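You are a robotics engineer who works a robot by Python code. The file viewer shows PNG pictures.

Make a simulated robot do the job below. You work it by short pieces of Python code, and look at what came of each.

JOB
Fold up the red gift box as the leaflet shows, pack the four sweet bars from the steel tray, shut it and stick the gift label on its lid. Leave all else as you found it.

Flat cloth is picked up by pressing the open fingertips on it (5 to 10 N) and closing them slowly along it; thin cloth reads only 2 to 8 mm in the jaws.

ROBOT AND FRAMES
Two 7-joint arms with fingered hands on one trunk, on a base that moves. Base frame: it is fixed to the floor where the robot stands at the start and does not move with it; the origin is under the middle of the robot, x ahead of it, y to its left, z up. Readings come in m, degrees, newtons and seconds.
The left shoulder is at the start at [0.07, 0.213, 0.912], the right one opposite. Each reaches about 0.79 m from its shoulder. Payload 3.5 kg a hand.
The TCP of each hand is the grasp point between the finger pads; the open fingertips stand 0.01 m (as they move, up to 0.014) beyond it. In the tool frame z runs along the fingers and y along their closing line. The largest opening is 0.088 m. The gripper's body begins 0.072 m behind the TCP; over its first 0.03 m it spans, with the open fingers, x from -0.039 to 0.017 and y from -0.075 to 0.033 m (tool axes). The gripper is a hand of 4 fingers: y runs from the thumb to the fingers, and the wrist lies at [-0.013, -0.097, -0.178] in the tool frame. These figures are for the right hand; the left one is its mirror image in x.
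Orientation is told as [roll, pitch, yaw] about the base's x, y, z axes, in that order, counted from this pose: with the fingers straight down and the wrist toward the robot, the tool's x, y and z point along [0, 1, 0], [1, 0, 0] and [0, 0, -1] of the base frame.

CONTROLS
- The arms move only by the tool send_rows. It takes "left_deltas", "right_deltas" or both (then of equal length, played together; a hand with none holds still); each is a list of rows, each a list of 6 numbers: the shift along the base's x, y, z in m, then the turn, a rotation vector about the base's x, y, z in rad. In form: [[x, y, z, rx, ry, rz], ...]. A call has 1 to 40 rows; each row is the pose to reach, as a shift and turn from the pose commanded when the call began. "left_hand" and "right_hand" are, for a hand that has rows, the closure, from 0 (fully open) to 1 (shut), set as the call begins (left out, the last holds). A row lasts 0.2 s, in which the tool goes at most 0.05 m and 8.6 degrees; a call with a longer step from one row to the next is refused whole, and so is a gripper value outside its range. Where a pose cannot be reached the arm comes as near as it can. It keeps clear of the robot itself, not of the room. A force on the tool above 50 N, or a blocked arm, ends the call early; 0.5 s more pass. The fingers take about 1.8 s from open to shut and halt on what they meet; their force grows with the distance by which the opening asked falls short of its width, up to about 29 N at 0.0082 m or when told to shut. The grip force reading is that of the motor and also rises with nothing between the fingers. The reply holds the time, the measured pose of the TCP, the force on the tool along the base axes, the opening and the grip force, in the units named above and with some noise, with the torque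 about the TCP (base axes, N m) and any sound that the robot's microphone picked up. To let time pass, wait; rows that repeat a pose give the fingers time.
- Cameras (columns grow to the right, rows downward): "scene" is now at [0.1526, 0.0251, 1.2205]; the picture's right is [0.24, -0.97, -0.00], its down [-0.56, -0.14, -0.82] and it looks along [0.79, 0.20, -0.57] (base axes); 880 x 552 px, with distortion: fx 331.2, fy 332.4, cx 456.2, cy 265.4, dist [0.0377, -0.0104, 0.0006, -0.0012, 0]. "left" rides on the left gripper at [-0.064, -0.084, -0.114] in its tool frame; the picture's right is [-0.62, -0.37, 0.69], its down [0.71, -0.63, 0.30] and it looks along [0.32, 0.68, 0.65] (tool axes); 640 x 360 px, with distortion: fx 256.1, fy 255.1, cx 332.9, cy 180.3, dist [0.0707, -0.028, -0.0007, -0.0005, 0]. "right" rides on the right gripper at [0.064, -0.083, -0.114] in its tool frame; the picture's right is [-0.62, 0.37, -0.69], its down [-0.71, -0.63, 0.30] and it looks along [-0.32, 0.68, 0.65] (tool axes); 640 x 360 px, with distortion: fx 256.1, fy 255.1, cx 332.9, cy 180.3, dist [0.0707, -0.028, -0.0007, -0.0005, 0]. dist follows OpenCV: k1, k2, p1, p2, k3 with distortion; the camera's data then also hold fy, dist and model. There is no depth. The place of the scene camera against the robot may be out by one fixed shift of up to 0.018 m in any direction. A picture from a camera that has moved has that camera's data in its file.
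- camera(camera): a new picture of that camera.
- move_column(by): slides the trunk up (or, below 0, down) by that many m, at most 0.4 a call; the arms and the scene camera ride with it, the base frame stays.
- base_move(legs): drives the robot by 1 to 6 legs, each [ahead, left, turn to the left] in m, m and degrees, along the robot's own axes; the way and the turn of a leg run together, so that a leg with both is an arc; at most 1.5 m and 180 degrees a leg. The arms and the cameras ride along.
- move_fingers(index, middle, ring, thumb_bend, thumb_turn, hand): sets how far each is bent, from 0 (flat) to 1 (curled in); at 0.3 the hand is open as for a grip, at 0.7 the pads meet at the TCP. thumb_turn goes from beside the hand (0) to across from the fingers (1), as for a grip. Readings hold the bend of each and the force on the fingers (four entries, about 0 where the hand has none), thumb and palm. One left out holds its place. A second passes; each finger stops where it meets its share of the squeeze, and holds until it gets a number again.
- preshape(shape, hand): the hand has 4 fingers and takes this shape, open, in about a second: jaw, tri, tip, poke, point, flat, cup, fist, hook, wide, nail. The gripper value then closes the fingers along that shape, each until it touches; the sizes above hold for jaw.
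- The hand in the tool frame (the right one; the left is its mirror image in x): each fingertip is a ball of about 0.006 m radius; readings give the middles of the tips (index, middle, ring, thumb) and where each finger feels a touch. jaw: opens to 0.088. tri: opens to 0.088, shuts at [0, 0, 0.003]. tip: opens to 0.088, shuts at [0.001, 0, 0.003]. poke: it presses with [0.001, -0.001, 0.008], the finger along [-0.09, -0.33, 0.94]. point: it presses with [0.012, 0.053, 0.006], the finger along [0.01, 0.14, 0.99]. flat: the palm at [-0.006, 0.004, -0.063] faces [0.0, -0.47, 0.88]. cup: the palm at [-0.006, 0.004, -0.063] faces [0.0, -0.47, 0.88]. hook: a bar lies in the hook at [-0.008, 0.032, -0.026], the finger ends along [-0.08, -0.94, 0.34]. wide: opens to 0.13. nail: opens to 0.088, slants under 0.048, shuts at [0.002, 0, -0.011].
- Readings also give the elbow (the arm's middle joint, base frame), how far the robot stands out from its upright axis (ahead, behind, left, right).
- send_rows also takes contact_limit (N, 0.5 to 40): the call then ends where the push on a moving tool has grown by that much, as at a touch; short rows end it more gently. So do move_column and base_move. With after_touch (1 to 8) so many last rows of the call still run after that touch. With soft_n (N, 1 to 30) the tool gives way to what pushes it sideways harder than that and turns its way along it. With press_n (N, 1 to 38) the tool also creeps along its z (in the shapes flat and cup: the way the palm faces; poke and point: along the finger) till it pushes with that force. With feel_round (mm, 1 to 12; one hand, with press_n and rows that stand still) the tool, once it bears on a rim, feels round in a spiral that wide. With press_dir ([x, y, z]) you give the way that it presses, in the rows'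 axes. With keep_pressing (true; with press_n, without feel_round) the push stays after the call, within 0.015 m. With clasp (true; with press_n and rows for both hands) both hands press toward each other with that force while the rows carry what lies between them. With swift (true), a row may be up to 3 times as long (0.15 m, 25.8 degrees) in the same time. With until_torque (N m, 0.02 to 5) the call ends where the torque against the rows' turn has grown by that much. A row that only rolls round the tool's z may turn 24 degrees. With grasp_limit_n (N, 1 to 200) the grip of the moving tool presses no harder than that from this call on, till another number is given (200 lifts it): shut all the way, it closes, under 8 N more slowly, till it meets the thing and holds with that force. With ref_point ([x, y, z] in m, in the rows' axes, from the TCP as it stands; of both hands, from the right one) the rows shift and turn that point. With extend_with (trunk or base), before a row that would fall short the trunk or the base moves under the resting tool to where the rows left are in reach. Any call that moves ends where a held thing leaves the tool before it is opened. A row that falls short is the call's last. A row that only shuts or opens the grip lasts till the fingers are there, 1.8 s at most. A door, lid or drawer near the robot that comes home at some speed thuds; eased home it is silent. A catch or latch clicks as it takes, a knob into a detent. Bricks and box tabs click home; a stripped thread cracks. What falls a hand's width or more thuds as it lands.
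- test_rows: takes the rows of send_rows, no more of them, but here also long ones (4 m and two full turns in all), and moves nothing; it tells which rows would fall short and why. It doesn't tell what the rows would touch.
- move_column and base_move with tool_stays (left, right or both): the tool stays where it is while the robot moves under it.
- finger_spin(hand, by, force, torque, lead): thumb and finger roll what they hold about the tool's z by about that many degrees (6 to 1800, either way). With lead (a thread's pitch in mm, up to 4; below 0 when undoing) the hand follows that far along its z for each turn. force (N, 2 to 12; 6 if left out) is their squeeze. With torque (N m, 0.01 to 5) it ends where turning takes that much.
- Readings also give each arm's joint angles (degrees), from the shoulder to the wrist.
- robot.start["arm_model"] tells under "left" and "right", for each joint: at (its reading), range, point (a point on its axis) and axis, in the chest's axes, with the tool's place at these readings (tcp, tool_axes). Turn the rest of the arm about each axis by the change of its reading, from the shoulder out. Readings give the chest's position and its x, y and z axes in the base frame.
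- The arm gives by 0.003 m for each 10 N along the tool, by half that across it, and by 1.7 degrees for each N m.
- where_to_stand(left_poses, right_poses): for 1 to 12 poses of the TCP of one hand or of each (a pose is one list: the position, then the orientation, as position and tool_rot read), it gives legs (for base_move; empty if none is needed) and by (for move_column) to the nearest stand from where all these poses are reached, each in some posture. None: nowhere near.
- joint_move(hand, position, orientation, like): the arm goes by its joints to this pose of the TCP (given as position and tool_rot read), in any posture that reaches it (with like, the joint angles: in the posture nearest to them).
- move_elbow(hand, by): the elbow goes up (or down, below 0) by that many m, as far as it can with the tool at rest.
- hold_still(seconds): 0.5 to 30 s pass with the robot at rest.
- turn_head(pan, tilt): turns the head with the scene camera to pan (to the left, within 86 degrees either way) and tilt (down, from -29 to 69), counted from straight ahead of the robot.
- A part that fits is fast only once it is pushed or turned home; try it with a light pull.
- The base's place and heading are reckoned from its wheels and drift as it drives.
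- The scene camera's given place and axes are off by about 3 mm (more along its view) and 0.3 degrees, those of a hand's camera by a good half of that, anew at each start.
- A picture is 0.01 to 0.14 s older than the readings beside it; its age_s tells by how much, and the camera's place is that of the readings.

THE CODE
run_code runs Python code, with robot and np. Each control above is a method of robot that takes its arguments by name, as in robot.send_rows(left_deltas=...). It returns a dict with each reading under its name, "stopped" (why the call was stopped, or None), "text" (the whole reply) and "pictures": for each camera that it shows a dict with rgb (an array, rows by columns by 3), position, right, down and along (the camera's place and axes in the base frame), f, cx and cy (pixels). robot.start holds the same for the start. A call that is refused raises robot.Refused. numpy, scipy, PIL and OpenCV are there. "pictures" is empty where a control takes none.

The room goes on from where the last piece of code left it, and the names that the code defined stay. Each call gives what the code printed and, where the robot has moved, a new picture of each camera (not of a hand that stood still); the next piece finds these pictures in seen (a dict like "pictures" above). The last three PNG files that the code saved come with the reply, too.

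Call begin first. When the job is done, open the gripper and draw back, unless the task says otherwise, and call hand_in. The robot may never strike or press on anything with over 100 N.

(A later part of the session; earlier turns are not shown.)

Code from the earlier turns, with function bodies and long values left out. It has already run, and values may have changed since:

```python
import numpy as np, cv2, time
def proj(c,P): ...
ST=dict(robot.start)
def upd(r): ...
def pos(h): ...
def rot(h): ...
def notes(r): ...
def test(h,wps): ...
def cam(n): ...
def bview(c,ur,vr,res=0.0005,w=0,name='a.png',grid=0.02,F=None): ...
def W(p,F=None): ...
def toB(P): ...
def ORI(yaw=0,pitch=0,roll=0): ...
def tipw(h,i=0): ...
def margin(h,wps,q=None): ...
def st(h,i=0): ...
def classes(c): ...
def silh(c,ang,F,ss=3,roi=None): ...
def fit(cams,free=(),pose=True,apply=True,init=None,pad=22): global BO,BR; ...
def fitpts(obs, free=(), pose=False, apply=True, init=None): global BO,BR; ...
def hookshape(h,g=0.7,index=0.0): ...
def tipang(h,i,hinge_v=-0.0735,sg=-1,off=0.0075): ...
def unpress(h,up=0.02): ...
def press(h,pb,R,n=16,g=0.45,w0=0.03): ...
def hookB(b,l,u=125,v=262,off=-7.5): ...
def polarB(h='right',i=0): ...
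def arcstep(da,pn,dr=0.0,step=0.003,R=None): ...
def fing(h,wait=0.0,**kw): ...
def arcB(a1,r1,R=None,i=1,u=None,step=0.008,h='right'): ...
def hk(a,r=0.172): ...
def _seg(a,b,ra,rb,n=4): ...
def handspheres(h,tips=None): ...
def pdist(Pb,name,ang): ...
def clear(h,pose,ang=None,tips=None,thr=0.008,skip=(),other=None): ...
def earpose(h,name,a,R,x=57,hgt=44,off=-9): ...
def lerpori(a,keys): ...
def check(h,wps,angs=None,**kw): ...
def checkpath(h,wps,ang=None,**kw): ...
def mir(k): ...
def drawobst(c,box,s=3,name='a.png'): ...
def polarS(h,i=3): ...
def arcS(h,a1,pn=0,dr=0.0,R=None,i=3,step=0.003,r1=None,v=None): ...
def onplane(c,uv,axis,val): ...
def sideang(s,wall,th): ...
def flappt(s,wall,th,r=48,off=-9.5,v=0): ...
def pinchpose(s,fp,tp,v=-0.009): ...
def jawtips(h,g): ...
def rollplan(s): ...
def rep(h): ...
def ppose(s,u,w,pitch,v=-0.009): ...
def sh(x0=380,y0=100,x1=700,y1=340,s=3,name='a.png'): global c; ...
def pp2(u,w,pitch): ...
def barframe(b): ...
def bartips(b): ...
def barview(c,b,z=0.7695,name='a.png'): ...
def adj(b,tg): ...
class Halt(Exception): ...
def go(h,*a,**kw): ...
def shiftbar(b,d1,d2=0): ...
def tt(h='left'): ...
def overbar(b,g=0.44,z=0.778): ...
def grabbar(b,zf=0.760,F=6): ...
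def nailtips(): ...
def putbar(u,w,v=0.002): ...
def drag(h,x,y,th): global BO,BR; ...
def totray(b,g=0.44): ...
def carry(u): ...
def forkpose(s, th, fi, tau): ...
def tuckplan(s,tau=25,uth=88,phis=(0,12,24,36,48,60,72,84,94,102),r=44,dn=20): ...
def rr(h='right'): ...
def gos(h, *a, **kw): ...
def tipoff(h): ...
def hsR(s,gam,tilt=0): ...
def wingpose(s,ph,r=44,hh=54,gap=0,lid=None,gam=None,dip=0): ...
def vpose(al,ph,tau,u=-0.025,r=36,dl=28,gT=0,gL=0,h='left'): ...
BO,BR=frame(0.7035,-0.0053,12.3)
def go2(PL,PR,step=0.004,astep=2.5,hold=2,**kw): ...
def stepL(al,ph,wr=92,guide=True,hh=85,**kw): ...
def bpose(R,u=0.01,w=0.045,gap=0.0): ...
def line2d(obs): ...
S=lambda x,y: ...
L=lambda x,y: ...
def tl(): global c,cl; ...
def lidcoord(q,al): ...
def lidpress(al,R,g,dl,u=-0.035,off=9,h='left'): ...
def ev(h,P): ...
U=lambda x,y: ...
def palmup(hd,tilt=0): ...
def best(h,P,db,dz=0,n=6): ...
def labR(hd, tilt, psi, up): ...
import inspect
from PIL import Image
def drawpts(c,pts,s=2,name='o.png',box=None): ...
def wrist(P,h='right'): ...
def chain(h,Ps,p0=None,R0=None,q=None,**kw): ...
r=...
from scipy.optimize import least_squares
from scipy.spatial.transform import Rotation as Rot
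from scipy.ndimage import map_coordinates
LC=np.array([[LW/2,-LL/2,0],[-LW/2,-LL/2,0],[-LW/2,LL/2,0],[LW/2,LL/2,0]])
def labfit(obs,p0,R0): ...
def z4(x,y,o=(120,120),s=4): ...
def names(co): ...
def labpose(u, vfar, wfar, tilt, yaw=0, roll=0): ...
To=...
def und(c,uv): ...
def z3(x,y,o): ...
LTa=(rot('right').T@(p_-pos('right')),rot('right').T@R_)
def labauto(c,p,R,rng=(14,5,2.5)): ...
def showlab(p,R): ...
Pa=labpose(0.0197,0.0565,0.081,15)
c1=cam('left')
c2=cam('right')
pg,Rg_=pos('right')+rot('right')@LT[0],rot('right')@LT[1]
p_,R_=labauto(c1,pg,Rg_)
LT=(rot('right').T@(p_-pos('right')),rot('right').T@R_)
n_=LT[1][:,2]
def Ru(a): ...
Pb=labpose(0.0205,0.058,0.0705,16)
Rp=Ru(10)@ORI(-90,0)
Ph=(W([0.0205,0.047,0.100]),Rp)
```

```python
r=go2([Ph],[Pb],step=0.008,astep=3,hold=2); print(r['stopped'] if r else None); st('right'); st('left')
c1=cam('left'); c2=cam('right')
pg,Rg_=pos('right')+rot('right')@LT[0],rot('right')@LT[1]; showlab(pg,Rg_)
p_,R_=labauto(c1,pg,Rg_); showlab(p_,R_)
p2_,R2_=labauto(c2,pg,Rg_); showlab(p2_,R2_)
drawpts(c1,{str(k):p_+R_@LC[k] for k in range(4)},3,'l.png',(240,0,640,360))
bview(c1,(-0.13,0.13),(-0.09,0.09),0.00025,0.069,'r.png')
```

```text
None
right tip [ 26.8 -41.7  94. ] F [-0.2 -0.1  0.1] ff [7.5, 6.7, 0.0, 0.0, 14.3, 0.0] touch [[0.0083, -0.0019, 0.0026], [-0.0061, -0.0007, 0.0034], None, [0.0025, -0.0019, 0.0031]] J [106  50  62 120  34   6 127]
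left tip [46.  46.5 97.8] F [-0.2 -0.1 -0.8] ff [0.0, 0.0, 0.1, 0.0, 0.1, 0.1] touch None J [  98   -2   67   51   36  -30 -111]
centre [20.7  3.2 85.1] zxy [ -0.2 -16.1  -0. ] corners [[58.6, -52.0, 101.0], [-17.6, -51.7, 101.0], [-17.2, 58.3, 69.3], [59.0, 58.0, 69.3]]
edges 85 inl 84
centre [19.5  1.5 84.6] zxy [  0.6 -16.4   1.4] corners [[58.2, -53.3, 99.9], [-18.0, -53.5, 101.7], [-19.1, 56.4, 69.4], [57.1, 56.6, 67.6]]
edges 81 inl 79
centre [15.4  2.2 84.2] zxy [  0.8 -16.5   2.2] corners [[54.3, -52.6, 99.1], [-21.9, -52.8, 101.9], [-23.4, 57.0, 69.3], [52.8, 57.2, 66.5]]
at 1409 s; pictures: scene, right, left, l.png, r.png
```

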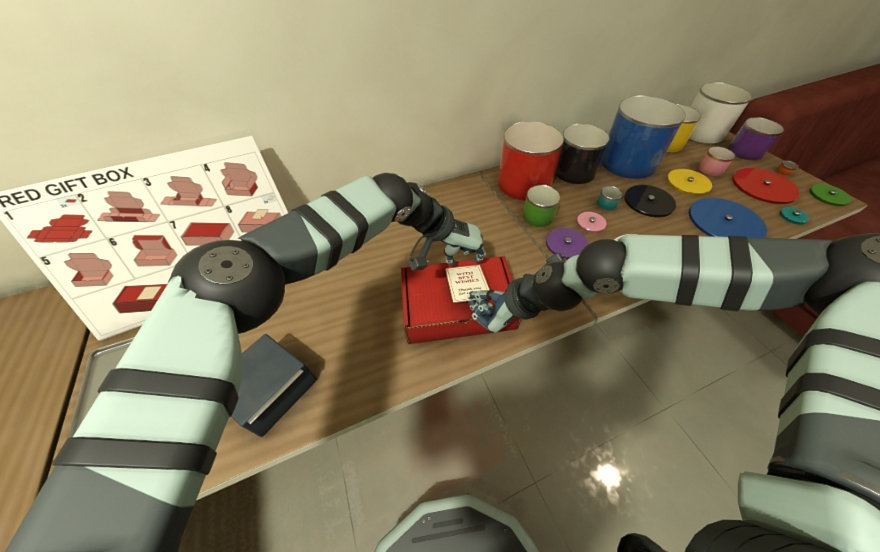

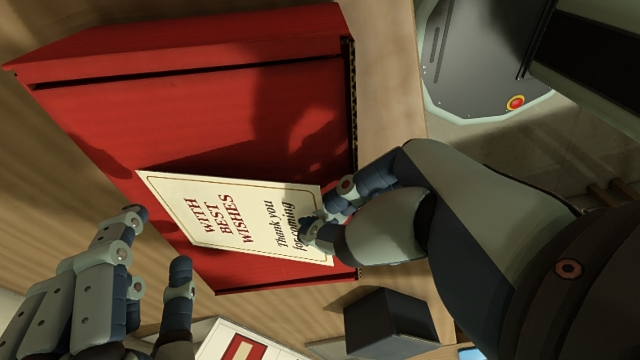

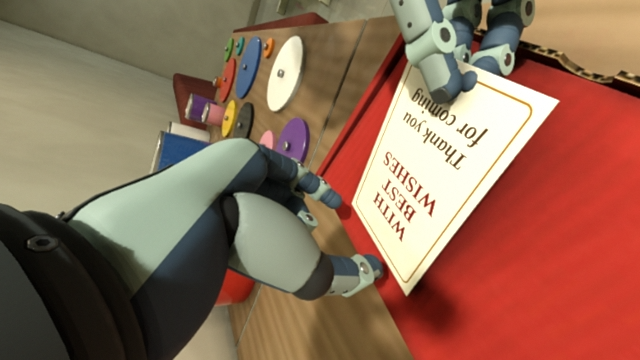

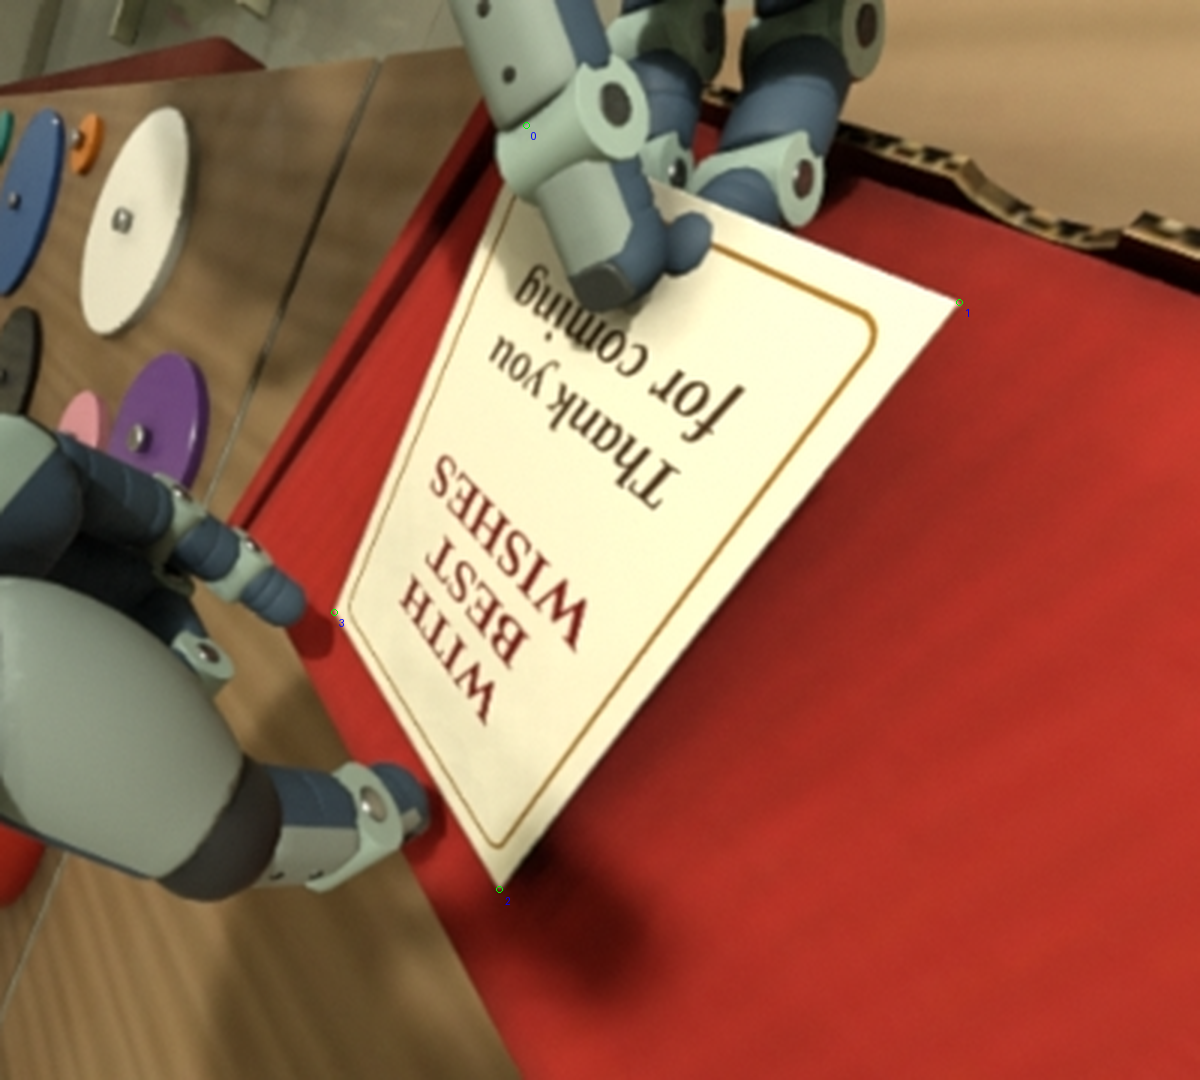

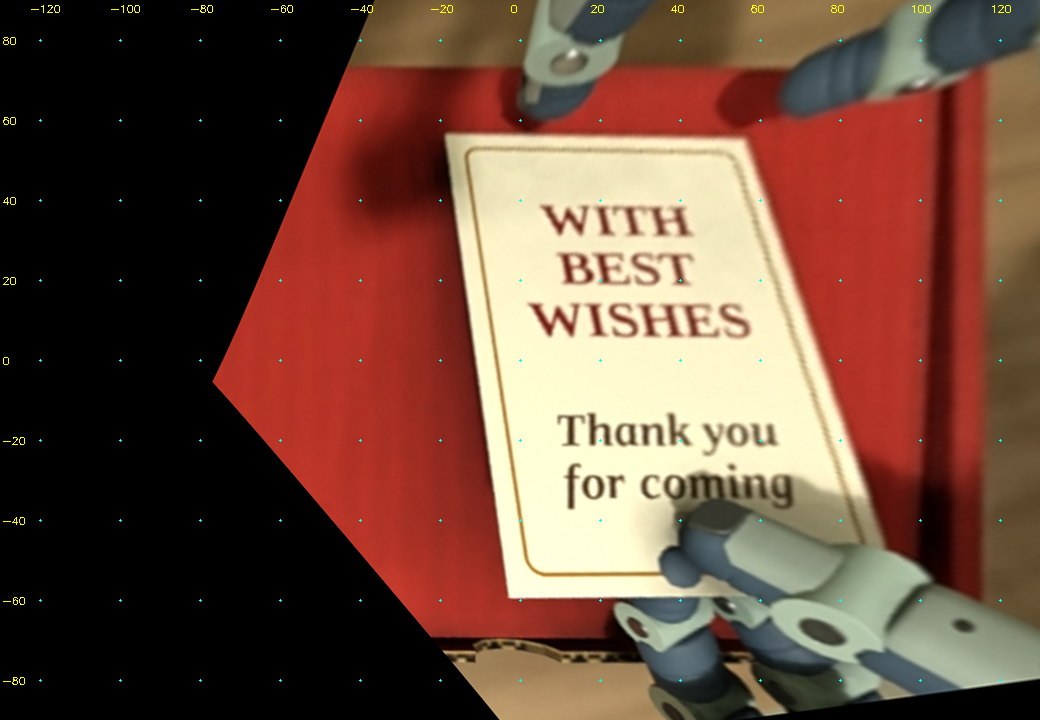

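```python
r=go('left',W([0.019,0.045,0.074]),Rp,step=0.003,contact_limit=1.5,hold=0); print(r['stopped']); st('left'); st('right')
r=upd(robot.send_rows(left_deltas=[[0]*6]*6,press_n=3,press_dir=[0,0,-1],keep_pressing=True)); print(notes(r)); st('left'); st('right'); print(ST.get('left_mean force'))
c1=cam('left'); c2=cam('right')
p_,R_=labauto(c1,p_,R_); showlab(p_,R_)
Image.fromarray(c1['rgb']).crop((240,0,640,360)).resize((1200,1080),Image.LANCZOS).save('l.png')
```

```text
left ["stopped in row 8 (left hand): the force on the tool changed by as much as was asked; the commanded pose now lies on the row's line, as far along as the tool got"]
stopped in row 8 (left hand): the force on the tool changed by as much as was asked; the commanded pose now lies on the row's line, as far along as the tool got
left tip [44.2 47.9 79.9] F [0.1 0.8 0.5] ff [0.1, 0.1, 0.0, 0.0, 0.0, 0.0] touch None J [  97   -2   66   51   34  -29 -111]
right tip [ 26.7 -41.7  93.8] F [0.3 0.5 0.1] ff [7.6, 6.1, 0.1, 0.0, 13.7, 0.0] touch [[0.0076, -0.0022, 0.0022], [-0.0058, 0.0, 0.0029], None, [0.0014, -0.0023, 0.0024]] J [106  50  62 120  34   6 127]
['stops so far: 1, the hardest at 51 N']
left tip [44.6 46.9 78.4] F [0.2 1.6 3.6] ff [1.7, 0.0, 0.0, 0.0, 1.9, 0.1] touch [[-0.002, 0.0284, 0.0101], None, None, [-0.0032, -0.0299, 0.0103]] J [  96   -2   66   50   34  -29 -111]
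right tip [ 26.7 -42.3  94.2] F [0.7 0.1 0.3] ff [6.4, 8.4, 0.0, 0.1, 15.0, 0.0] touch [[0.0073, -0.0021, 0.0033], [-0.0109, 0.0008, 0.003], None, [0.0002, -0.0025, 0.0027]] J [105  50  62 120  34   6 127]
[0.44, 0.03, 2.34]
edges 78 inl 77
centre [18.  -0.3 85.1] zxy [ -0.5 -17.1  -0.5] corners [[55.6, -55.3, 102.2], [-20.6, -54.8, 101.6], [-19.6, 54.6, 68.0], [56.6, 54.2, 68.6]]
at 1413 s; pictures: scene, left, l.png
```

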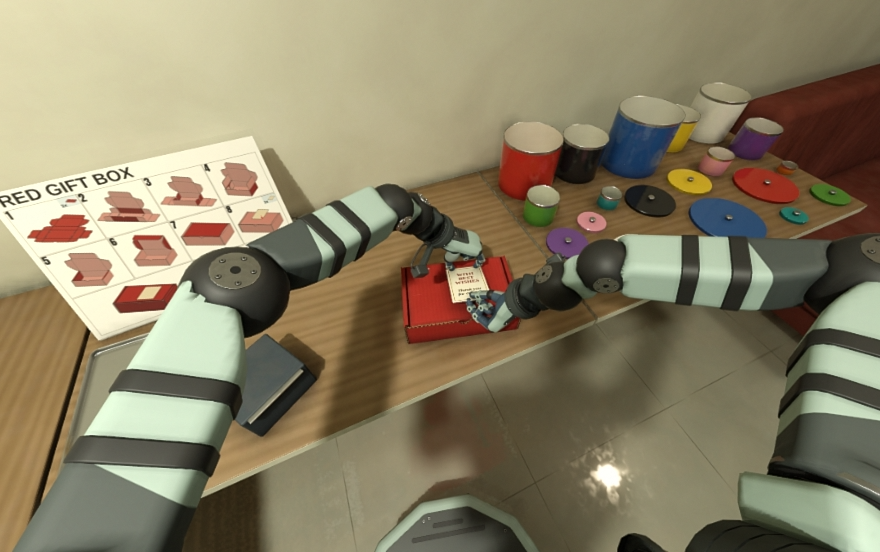

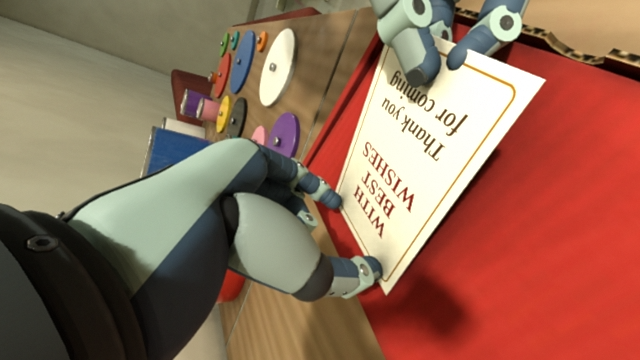

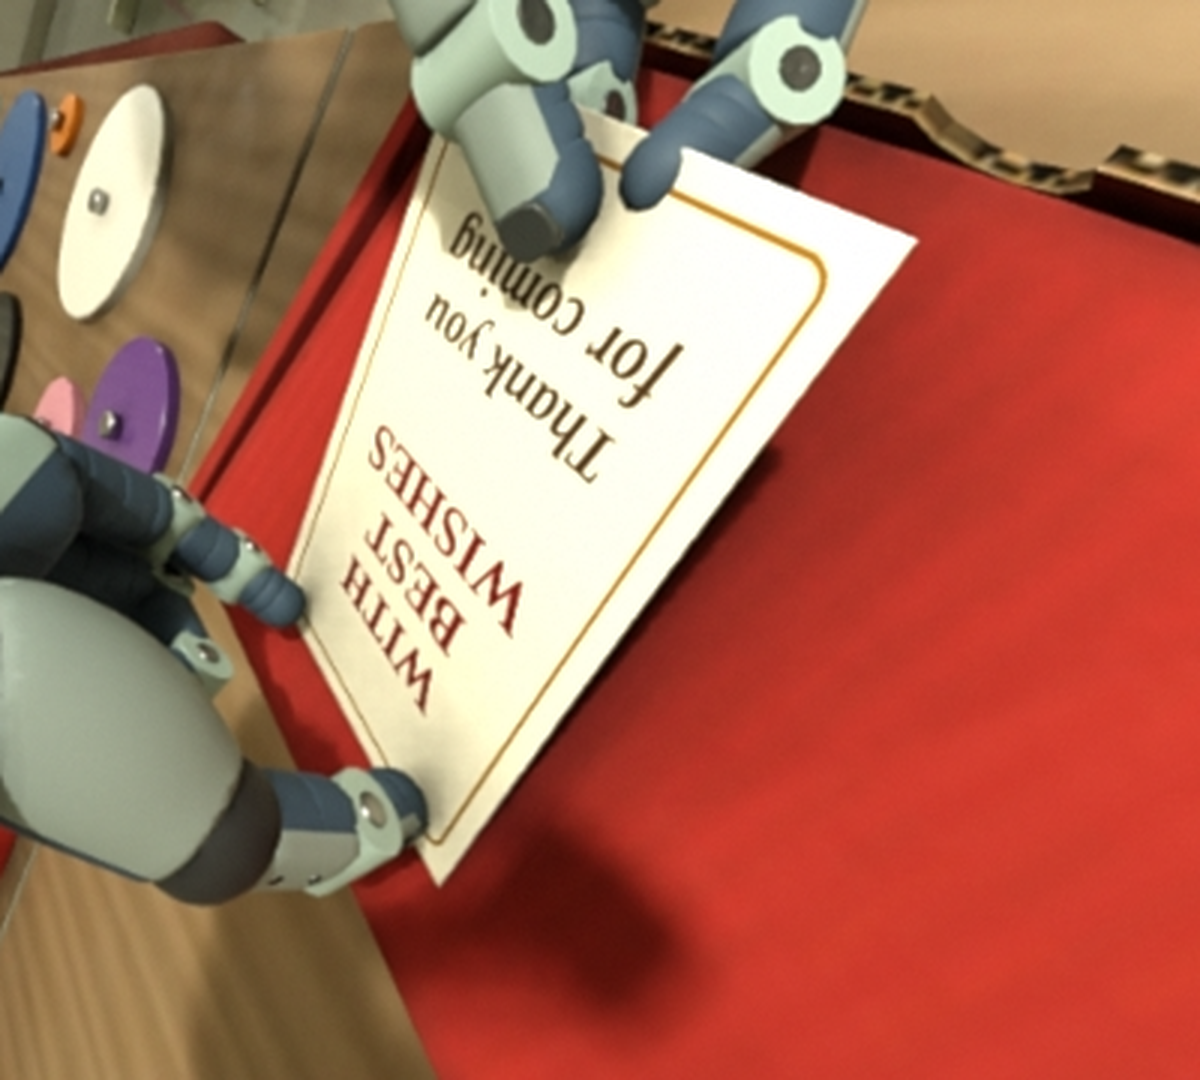

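```python
r=upd(robot.send_rows(right_deltas=[[0]*6]*4,right_hand=0.87)); print(notes(r)); st('left'); st('right'); print(ST['right_fingertips'])
c1=cam('left'); c2=cam('right')
p_,R_=labauto(c1,p_,R_); showlab(p_,R_)
Image.fromarray(c1['rgb']).crop((240,0,640,360)).resize((1200,1080),Image.LANCZOS).save('l.png')
```

```text
['stops so far: 1, the hardest at 51 N']
left tip [45.5 47.8 77. ] F [-0.9  0.8  3.2] ff [1.4, 0.0, 0.1, 0.0, 1.5, 0.1] touch [[-0.003, 0.0284, 0.0098], None, None, [-0.0031, -0.0298, 0.0108]] J [  96   -2   66   50   34  -29 -111]
right tip [ 24.8 -47.   85.1] F [0.1 0.1 0.3] ff [0.0, 0.1, 0.0, 0.1, 0.1, 0.0] touch None J [105  50  62 120  34   6 127]
[[0.0064, 0.0114, 0.0035], [-0.0067, 0.0131, 0.0037], [-0.0213, -0.0057, -0.0467], [0.0006, -0.0122, 0.0019]]
edges 83 inl 83
centre [19.7 -0.4 81.9] zxy [ -0.4 -13.2  -0.5] corners [[57.4, -56.3, 95.3], [-18.8, -55.9, 94.7], [-18.0, 55.5, 68.6], [58.2, 55.2, 69.2]]
at 1415 s; pictures: scene, right, l.png
```

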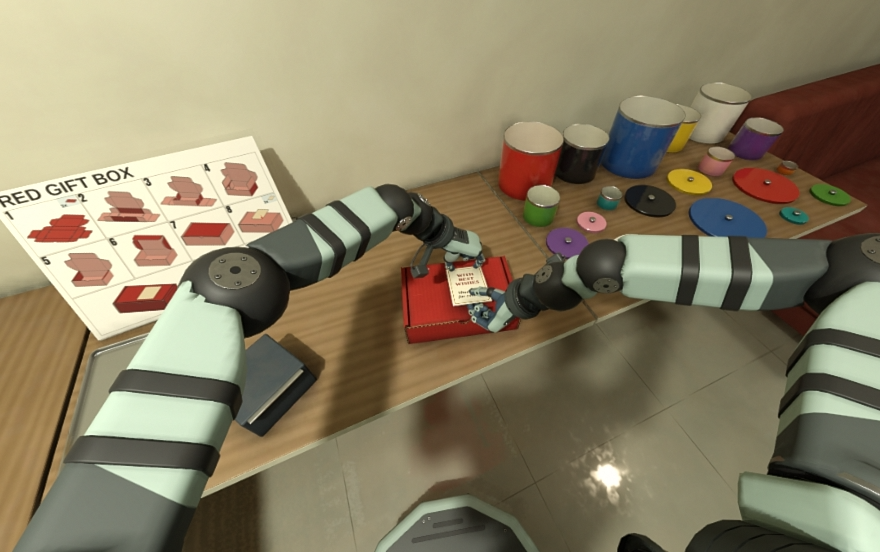

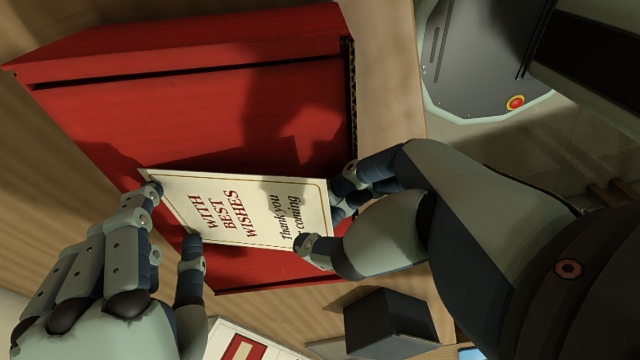

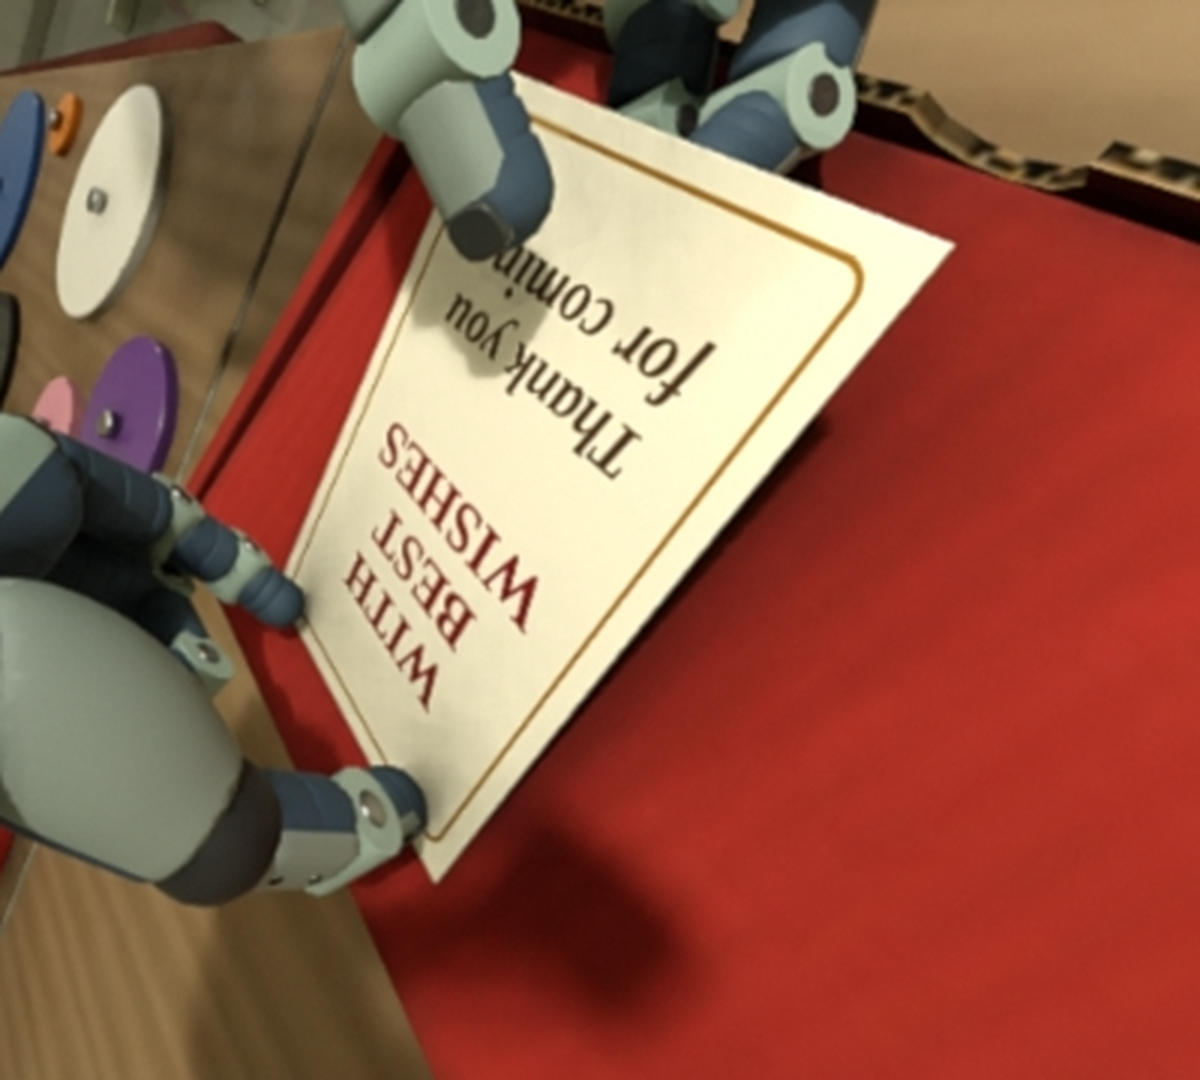

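```python
r=upd(robot.send_rows(right_deltas=[list(BR@np.array([0.0003*i,-0.0015*i,0]))+[0,0,0] for i in range(1,21)]+[list(BR@np.array([0.006,-0.03,0]))+[0,0,0]]*2)); print(notes(r)); st('left'); st('right')
c1=cam('left'); c2=cam('right')
Rf=BR@Rot.from_euler('x',1.5,degrees=True).as_matrix(); p_,R_=labauto(c1,W([0.0197,-0.001,0.068]),Rf); showlab(p_,R_)
Image.fromarray(c1['rgb']).crop((240,0,640,360)).resize((1200,1080),Image.LANCZOS).save('l.png')
```

```text
['stops so far: 1, the hardest at 51 N']
left tip [44.1 48.1 76.3] F [-0.5 -0.4  4.5] ff [4.3, 0.1, 0.0, 0.0, 0.0, 0.0] touch [[-0.0023, 0.0282, 0.0097], None, None, None] J [  96   -2   66   51   34  -29 -111]
right tip [ 31.3 -76.8  86.1] F [-0.4  0.1  0. ] ff [0.1, 0.0, 0.0, 0.0, 0.0, 0.0] touch None J [107  54  61 127  35   9 127]
edges 88 inl 88
centre [19.5 -3.  66. ] zxy [-0.3  2.  -0.6] corners [[57.4, -60.4, 64.4], [-18.8, -60.0, 63.6], [-18.3, 54.5, 67.6], [57.9, 54.1, 68.4]]
at 1419 s; pictures: scene, right, l.png
```

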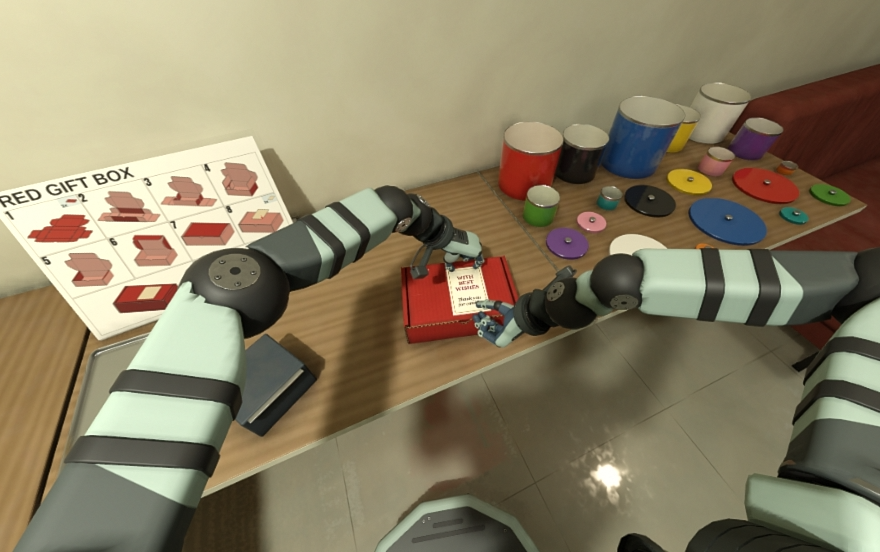

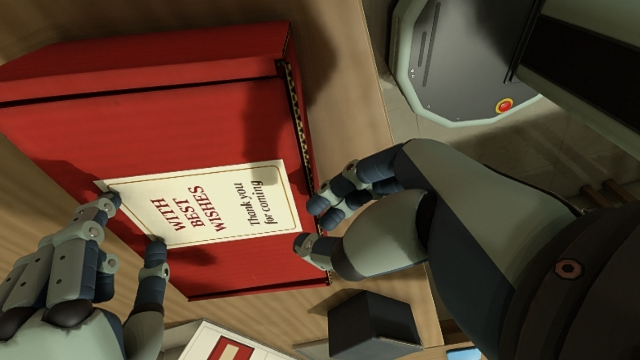

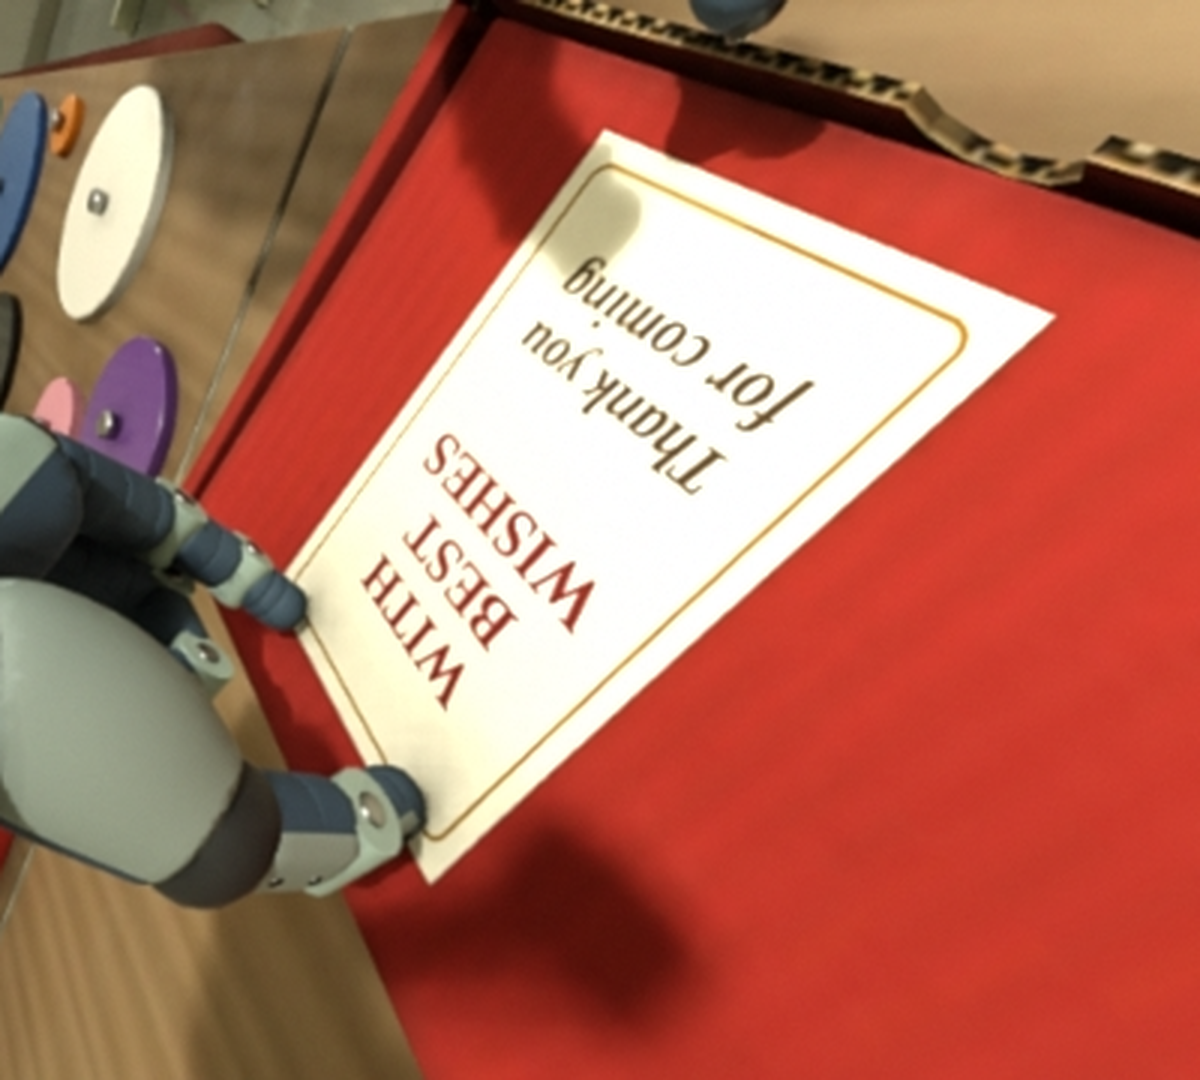

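```python
Rr=rot('right')
for pr_ in ([0.10,-0.09,0.14],[0.14,-0.07,0.15],[0.16,-0.04,0.16],[0.2,-0.04,0.16]):
    print(pr_,margin('right',[(W([0.04,-0.085,0.12]),Rr),(W(pr_),Rr)]))
gos('right',W([0.04,-0.088,0.12]),Rr,step=0.006)
r=upd(robot.send_rows(left_deltas=[[0]*6]*10,press_n=7,press_dir=[0,0,-1])); print(notes(r)); st('left')
gos('left',pos('left')+np.array([0,0,0.02]),Rp,step=0.005)
c1=cam('left'); p_,R_=labauto(c1,p_,R_); showlab(p_,R_)
```

```text
[0.1, -0.09, 0.14] ([15, 15, 15], array([117.,  70.,  60., 129.,  44.,  -3., 120.]))
[0.14, -0.07, 0.15] ([15, 17, 19, 22], array([119.,  73.,  60., 122.,  46., -11., 113.]))
[0.16, -0.04, 0.16] ([15, 18, 22, 26, 31], array([119.,  70.,  60., 113.,  47., -16., 110.]))
[0.2, -0.04, 0.16] ([15, 18, 21, 25, 30, 34], array([121.,  73.,  59., 108.,  50., -21., 102.]))
['stops so far: 1, the hardest at 51 N']
left tip [46.  47.3 75.8] F [-0.1 -0.9  5.2] ff [5.5, 0.0, 0.1, 0.0, 0.1, 0.1] touch [[-0.0034, 0.0278, 0.0098], None, None, None] J [  96   -2   66   50   34  -29 -111]
edges 96 inl 96
centre [19.7 -2.9 66.7] zxy [-0.3  2.2 -0.6] corners [[57.5, -60.4, 64.9], [-18.7, -59.9, 64.1], [-18.1, 54.5, 68.5], [58.1, 54.1, 69.3]]
at 1425 s; pictures: scene, right, left
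```

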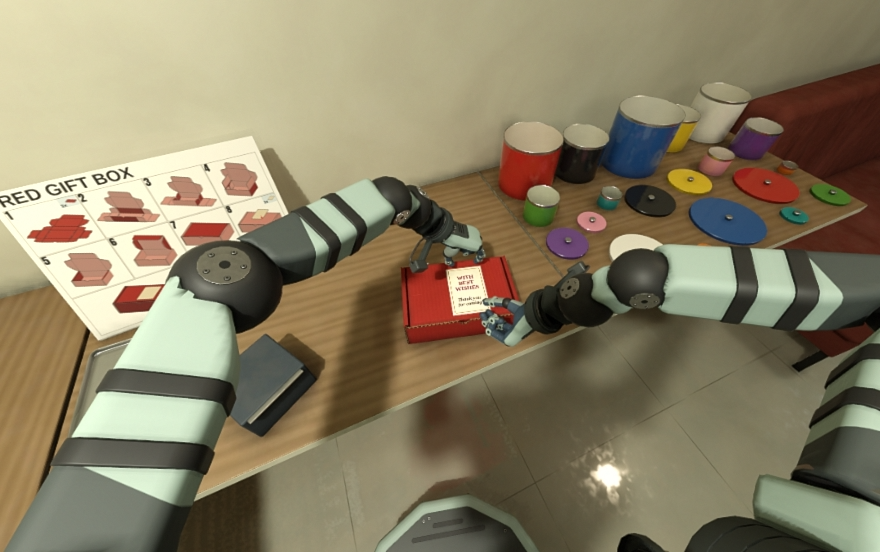

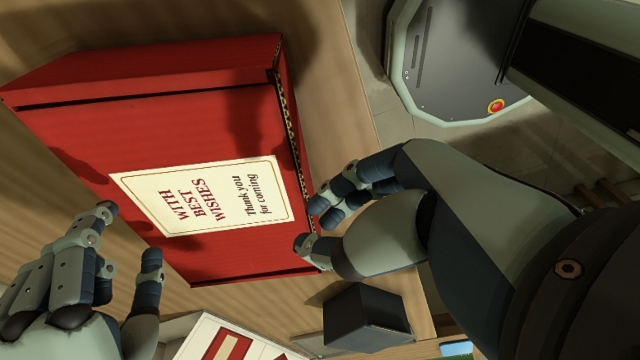

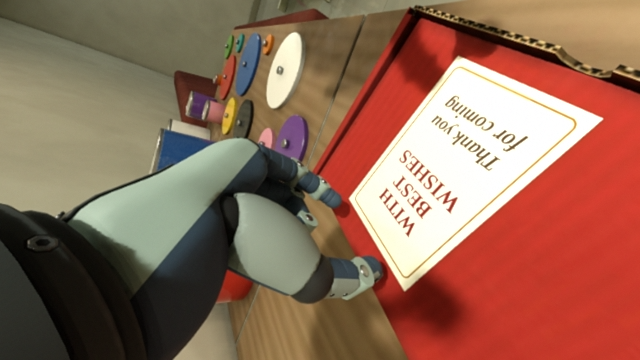

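```python
gos('right',W([0.17,-0.05,0.17]),Rr,step=0.015)
gos('left',W([0.02,0.02,0.11]),Rp,step=0.01)
upd(robot.preshape(shape='poke',hand='left')); print(ST['left_fingertips'])
def dab(u,v,F=7,n=8):
    w0=0.0765+0.039*(v-0.047)   # fingertip-ball centre at touch
    off=Rp@np.array([-0.001,-0.001,0.002])
    gos('left',W([u,v,w0+0.006])-off,Rp,step=0.012,hold=1)
    gos('left',W([u,v,w0+0.001])-off,Rp,step=0.003,hold=0)
    r=upd(robot.send_rows(left_deltas=[[0]*6]*n,press_n=F,press_dir=[0,0,-1]))
    print((u,v),np.round(toB(tipw('left',0))*1000,1),ST['left_finger forces'][0],np.round(ST['left_ft_force'][2],1),[l for l in notes(r) if not l.startswith('stops')])
    if r['stopped']: raise Halt(r['stopped'])
    gos('left',pos('left')+np.array([0,0,0.008]),Rp,step=0.004,hold=1)
dab(0.02,-0.003,7,10)
c1=cam('left'); p_,R_=labauto(c1,p_,R_); showlab(p_,R_)
```

```text
[[-0.0014, 0.0063, 0.0043], [0.0065, -0.0031, -0.0351], [0.0204, -0.0059, -0.041], [-0.0101, 0.0026, -0.0308]]
(0.02, -0.003) [20.8 -4.3 75.2] 8.5 8.5 []
edges 70 inl 70
centre [19.6 -4.  66.4] zxy [-0.3  1.8 -0.3] corners [[57.4, -61.4, 64.8], [-18.8, -61.0, 64.4], [-18.2, 53.4, 68.0], [58.0, 53.0, 68.4]]
at 1436 s; pictures: scene, right, left
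```

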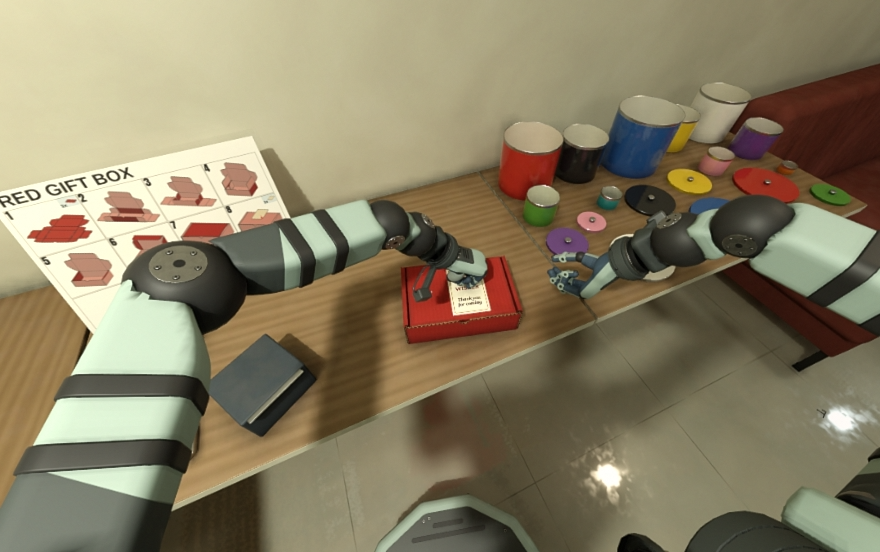

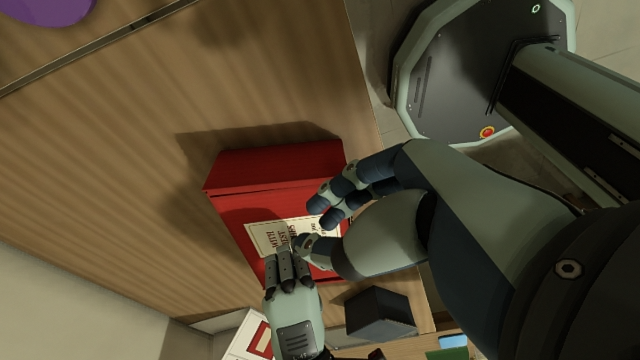

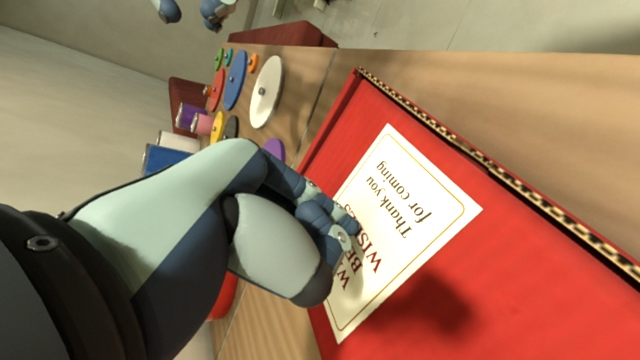

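```python
print(ST['left_fingertips'][0])
G=[(0.02,-0.027),(0.02,-0.051),(-0.009,-0.051),(-0.009,-0.027),(-0.009,-0.003),(-0.009,0.021),(-0.009,0.045),(0.02,0.045),(0.02,0.021),(0.048,0.045),(0.048,0.021),(0.048,-0.003),(0.048,-0.027),(0.048,-0.051)]
for u,v in G: dab(u,v,7,8)
gos('left',W([0.02,0.03,0.13]),Rp,step=0.01)
c1=cam('left'); p_,R_=labauto(c1,p_,R_); showlab(p_,R_)
bview(c1,(-0.13,0.13),(-0.09,0.09),0.00025,0.068,'r.png')
```

```text
[-0.0021, 0.0006, 0.0019]
(0.02, -0.027) [ 21.9 -26.9  72.6] 6.7 6.7 []
(0.02, -0.051) [ 20.6 -53.8  71.6] 9.2 9.2 []
(-0.009, -0.051) [ -6.9 -50.4  71. ] 7.9 8.5 []
(-0.009, -0.027) [ -9.6 -29.3  73.8] 6.7 5.9 []
(-0.009, -0.003) [-5.7 -4.  73.8] 6.4 5.8 []
(-0.009, 0.021) [-7.2 19.4 73.9] 5.8 6.3 []
(-0.009, 0.045) [-7.5 44.8 76.4] 6.8 6.4 []
(0.02, 0.045) [19.4 45.  74.2] 6.4 7.2 []
(0.02, 0.021) [22.9 19.4 74.7] 5.4 5.6 []
(0.048, 0.045) [46.6 45.7 76.6] 6.7 6.8 []
(0.048, 0.021) [48.7 21.1 73. ] 6.2 6.0 []
(0.048, -0.003) [47.  -3.9 72.9] 7.7 8.0 []
(0.048, -0.027) [ 50.7 -29.   72.2] 6.6 6.7 []
(0.048, -0.051) [ 47.7 -52.4  72.4] 5.7 6.3 []
edges 96 inl 96
centre [19.  -3.4 67.9] zxy [-0.3  2.  -0.7] corners [[56.8, -60.8, 66.4], [-19.4, -60.4, 65.5], [-18.9, 54.0, 69.4], [57.3, 53.6, 70.3]]
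at 1507 s; pictures: scene, left, r.png
```

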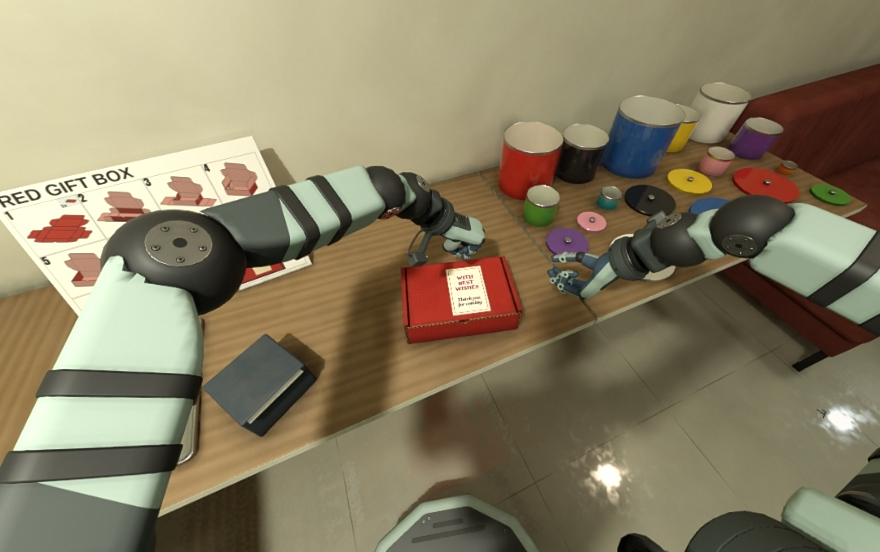

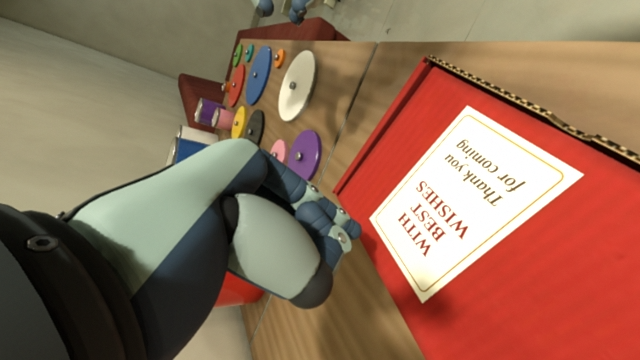

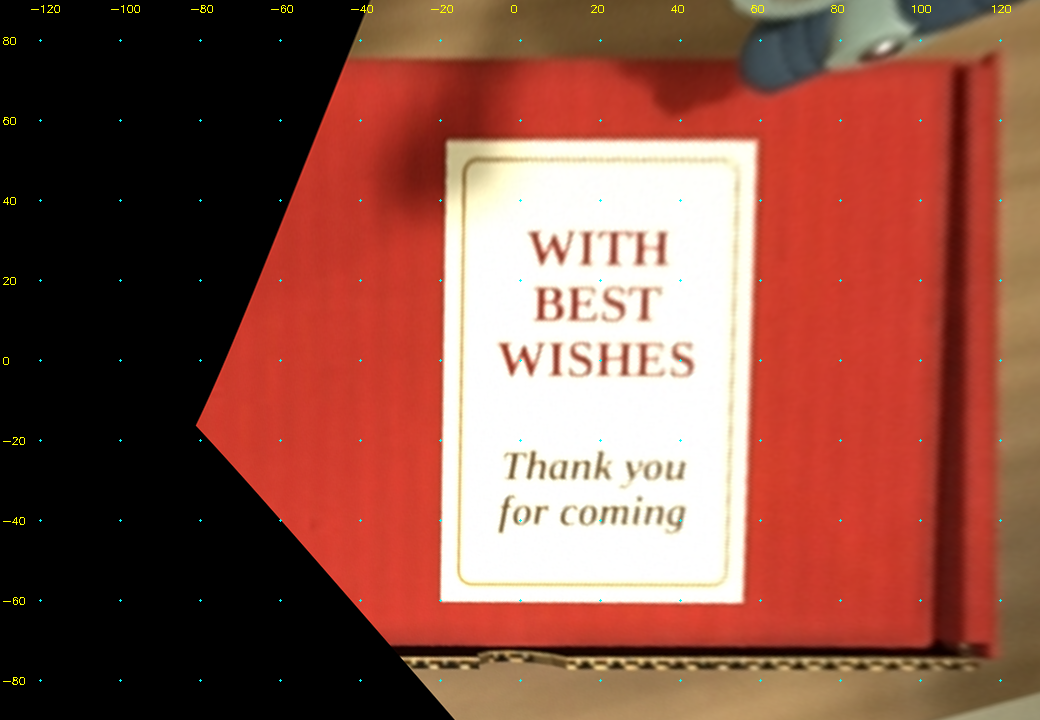

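```python
cA=c1; PA=(pos('left').copy(),rot('left').copy())
off=Rp@np.array([-0.001,-0.001,0.002])
gos('left',W([0.02,-0.003,0.080])-off,Rp,step=0.012,hold=1)
gos('left',W([0.02,-0.003,0.076])-off,Rp,step=0.003,hold=0)
r=upd(robot.send_rows(left_deltas=[[0]*6]*6,press_n=2,press_dir=[0,0,-1])); st('left')
for k in range(2):
    r=upd(robot.send_rows(left_deltas=[list(BR@np.array([0,0.0005*i,0]))+[0,0,0] for i in range(1,7)]+[list(BR@np.array([0,0.003,0]))+[0,0,0]]*3,press_n=2,press_dir=[0,0,-1])); st('left'); print(np.round(np.array(ST['left_mean force'])@BR,2) if 'left_mean force' in ST else None)
gos('left',pos('left')+np.array([0,0,0.01]),Rp,step=0.004,hold=1)
gos('left',W([0.02,0.03,0.13]),Rp,step=0.01)
c1=cam('left'); p_,R_=labauto(c1,p_,R_); showlab(p_,R_)
bview(c1,(-0.13,0.13),(-0.09,0.09),0.00025,0.068,'r.png')
```

```text
left tip [16.1 -5.1 73.8] F [-1.  -1.4  4.2] ff [3.7, 0.0, 0.0, 0.0, 0.1, 0.0] touch [[-0.0054, -0.0006, 0.0077], None, None, None] J [103   4  58  73  22 -20 -97]
left tip [24.1 -2.  72.3] F [ 0.5 -0.9  3.7] ff [3.0, 0.0, 0.0, 0.0, 0.0, 0.0] touch [[-0.004, 0.0055, 0.0104], None, None, None] J [103   3  58  72  22 -21 -97]
[ 0.22 -0.49  2.73]
left tip [18.   0.9 75.2] F [ 0.7 -1.8  2.4] ff [1.9, 0.0, 0.0, 0.1, 0.0, 0.0] touch [[-0.0039, 0.0026, 0.0087], None, None, None] J [103   3  57  71  22 -21 -97]
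[ 0.16 -0.21  1.67]
edges 96 inl 96
centre [19.6 -2.8 67.8] zxy [-0.3  1.9 -0.7] corners [[57.4, -60.2, 66.4], [-18.8, -59.8, 65.4], [-18.2, 54.6, 69.2], [58.0, 54.2, 70.1]]
at 1519 s; pictures: scene, r.png
```

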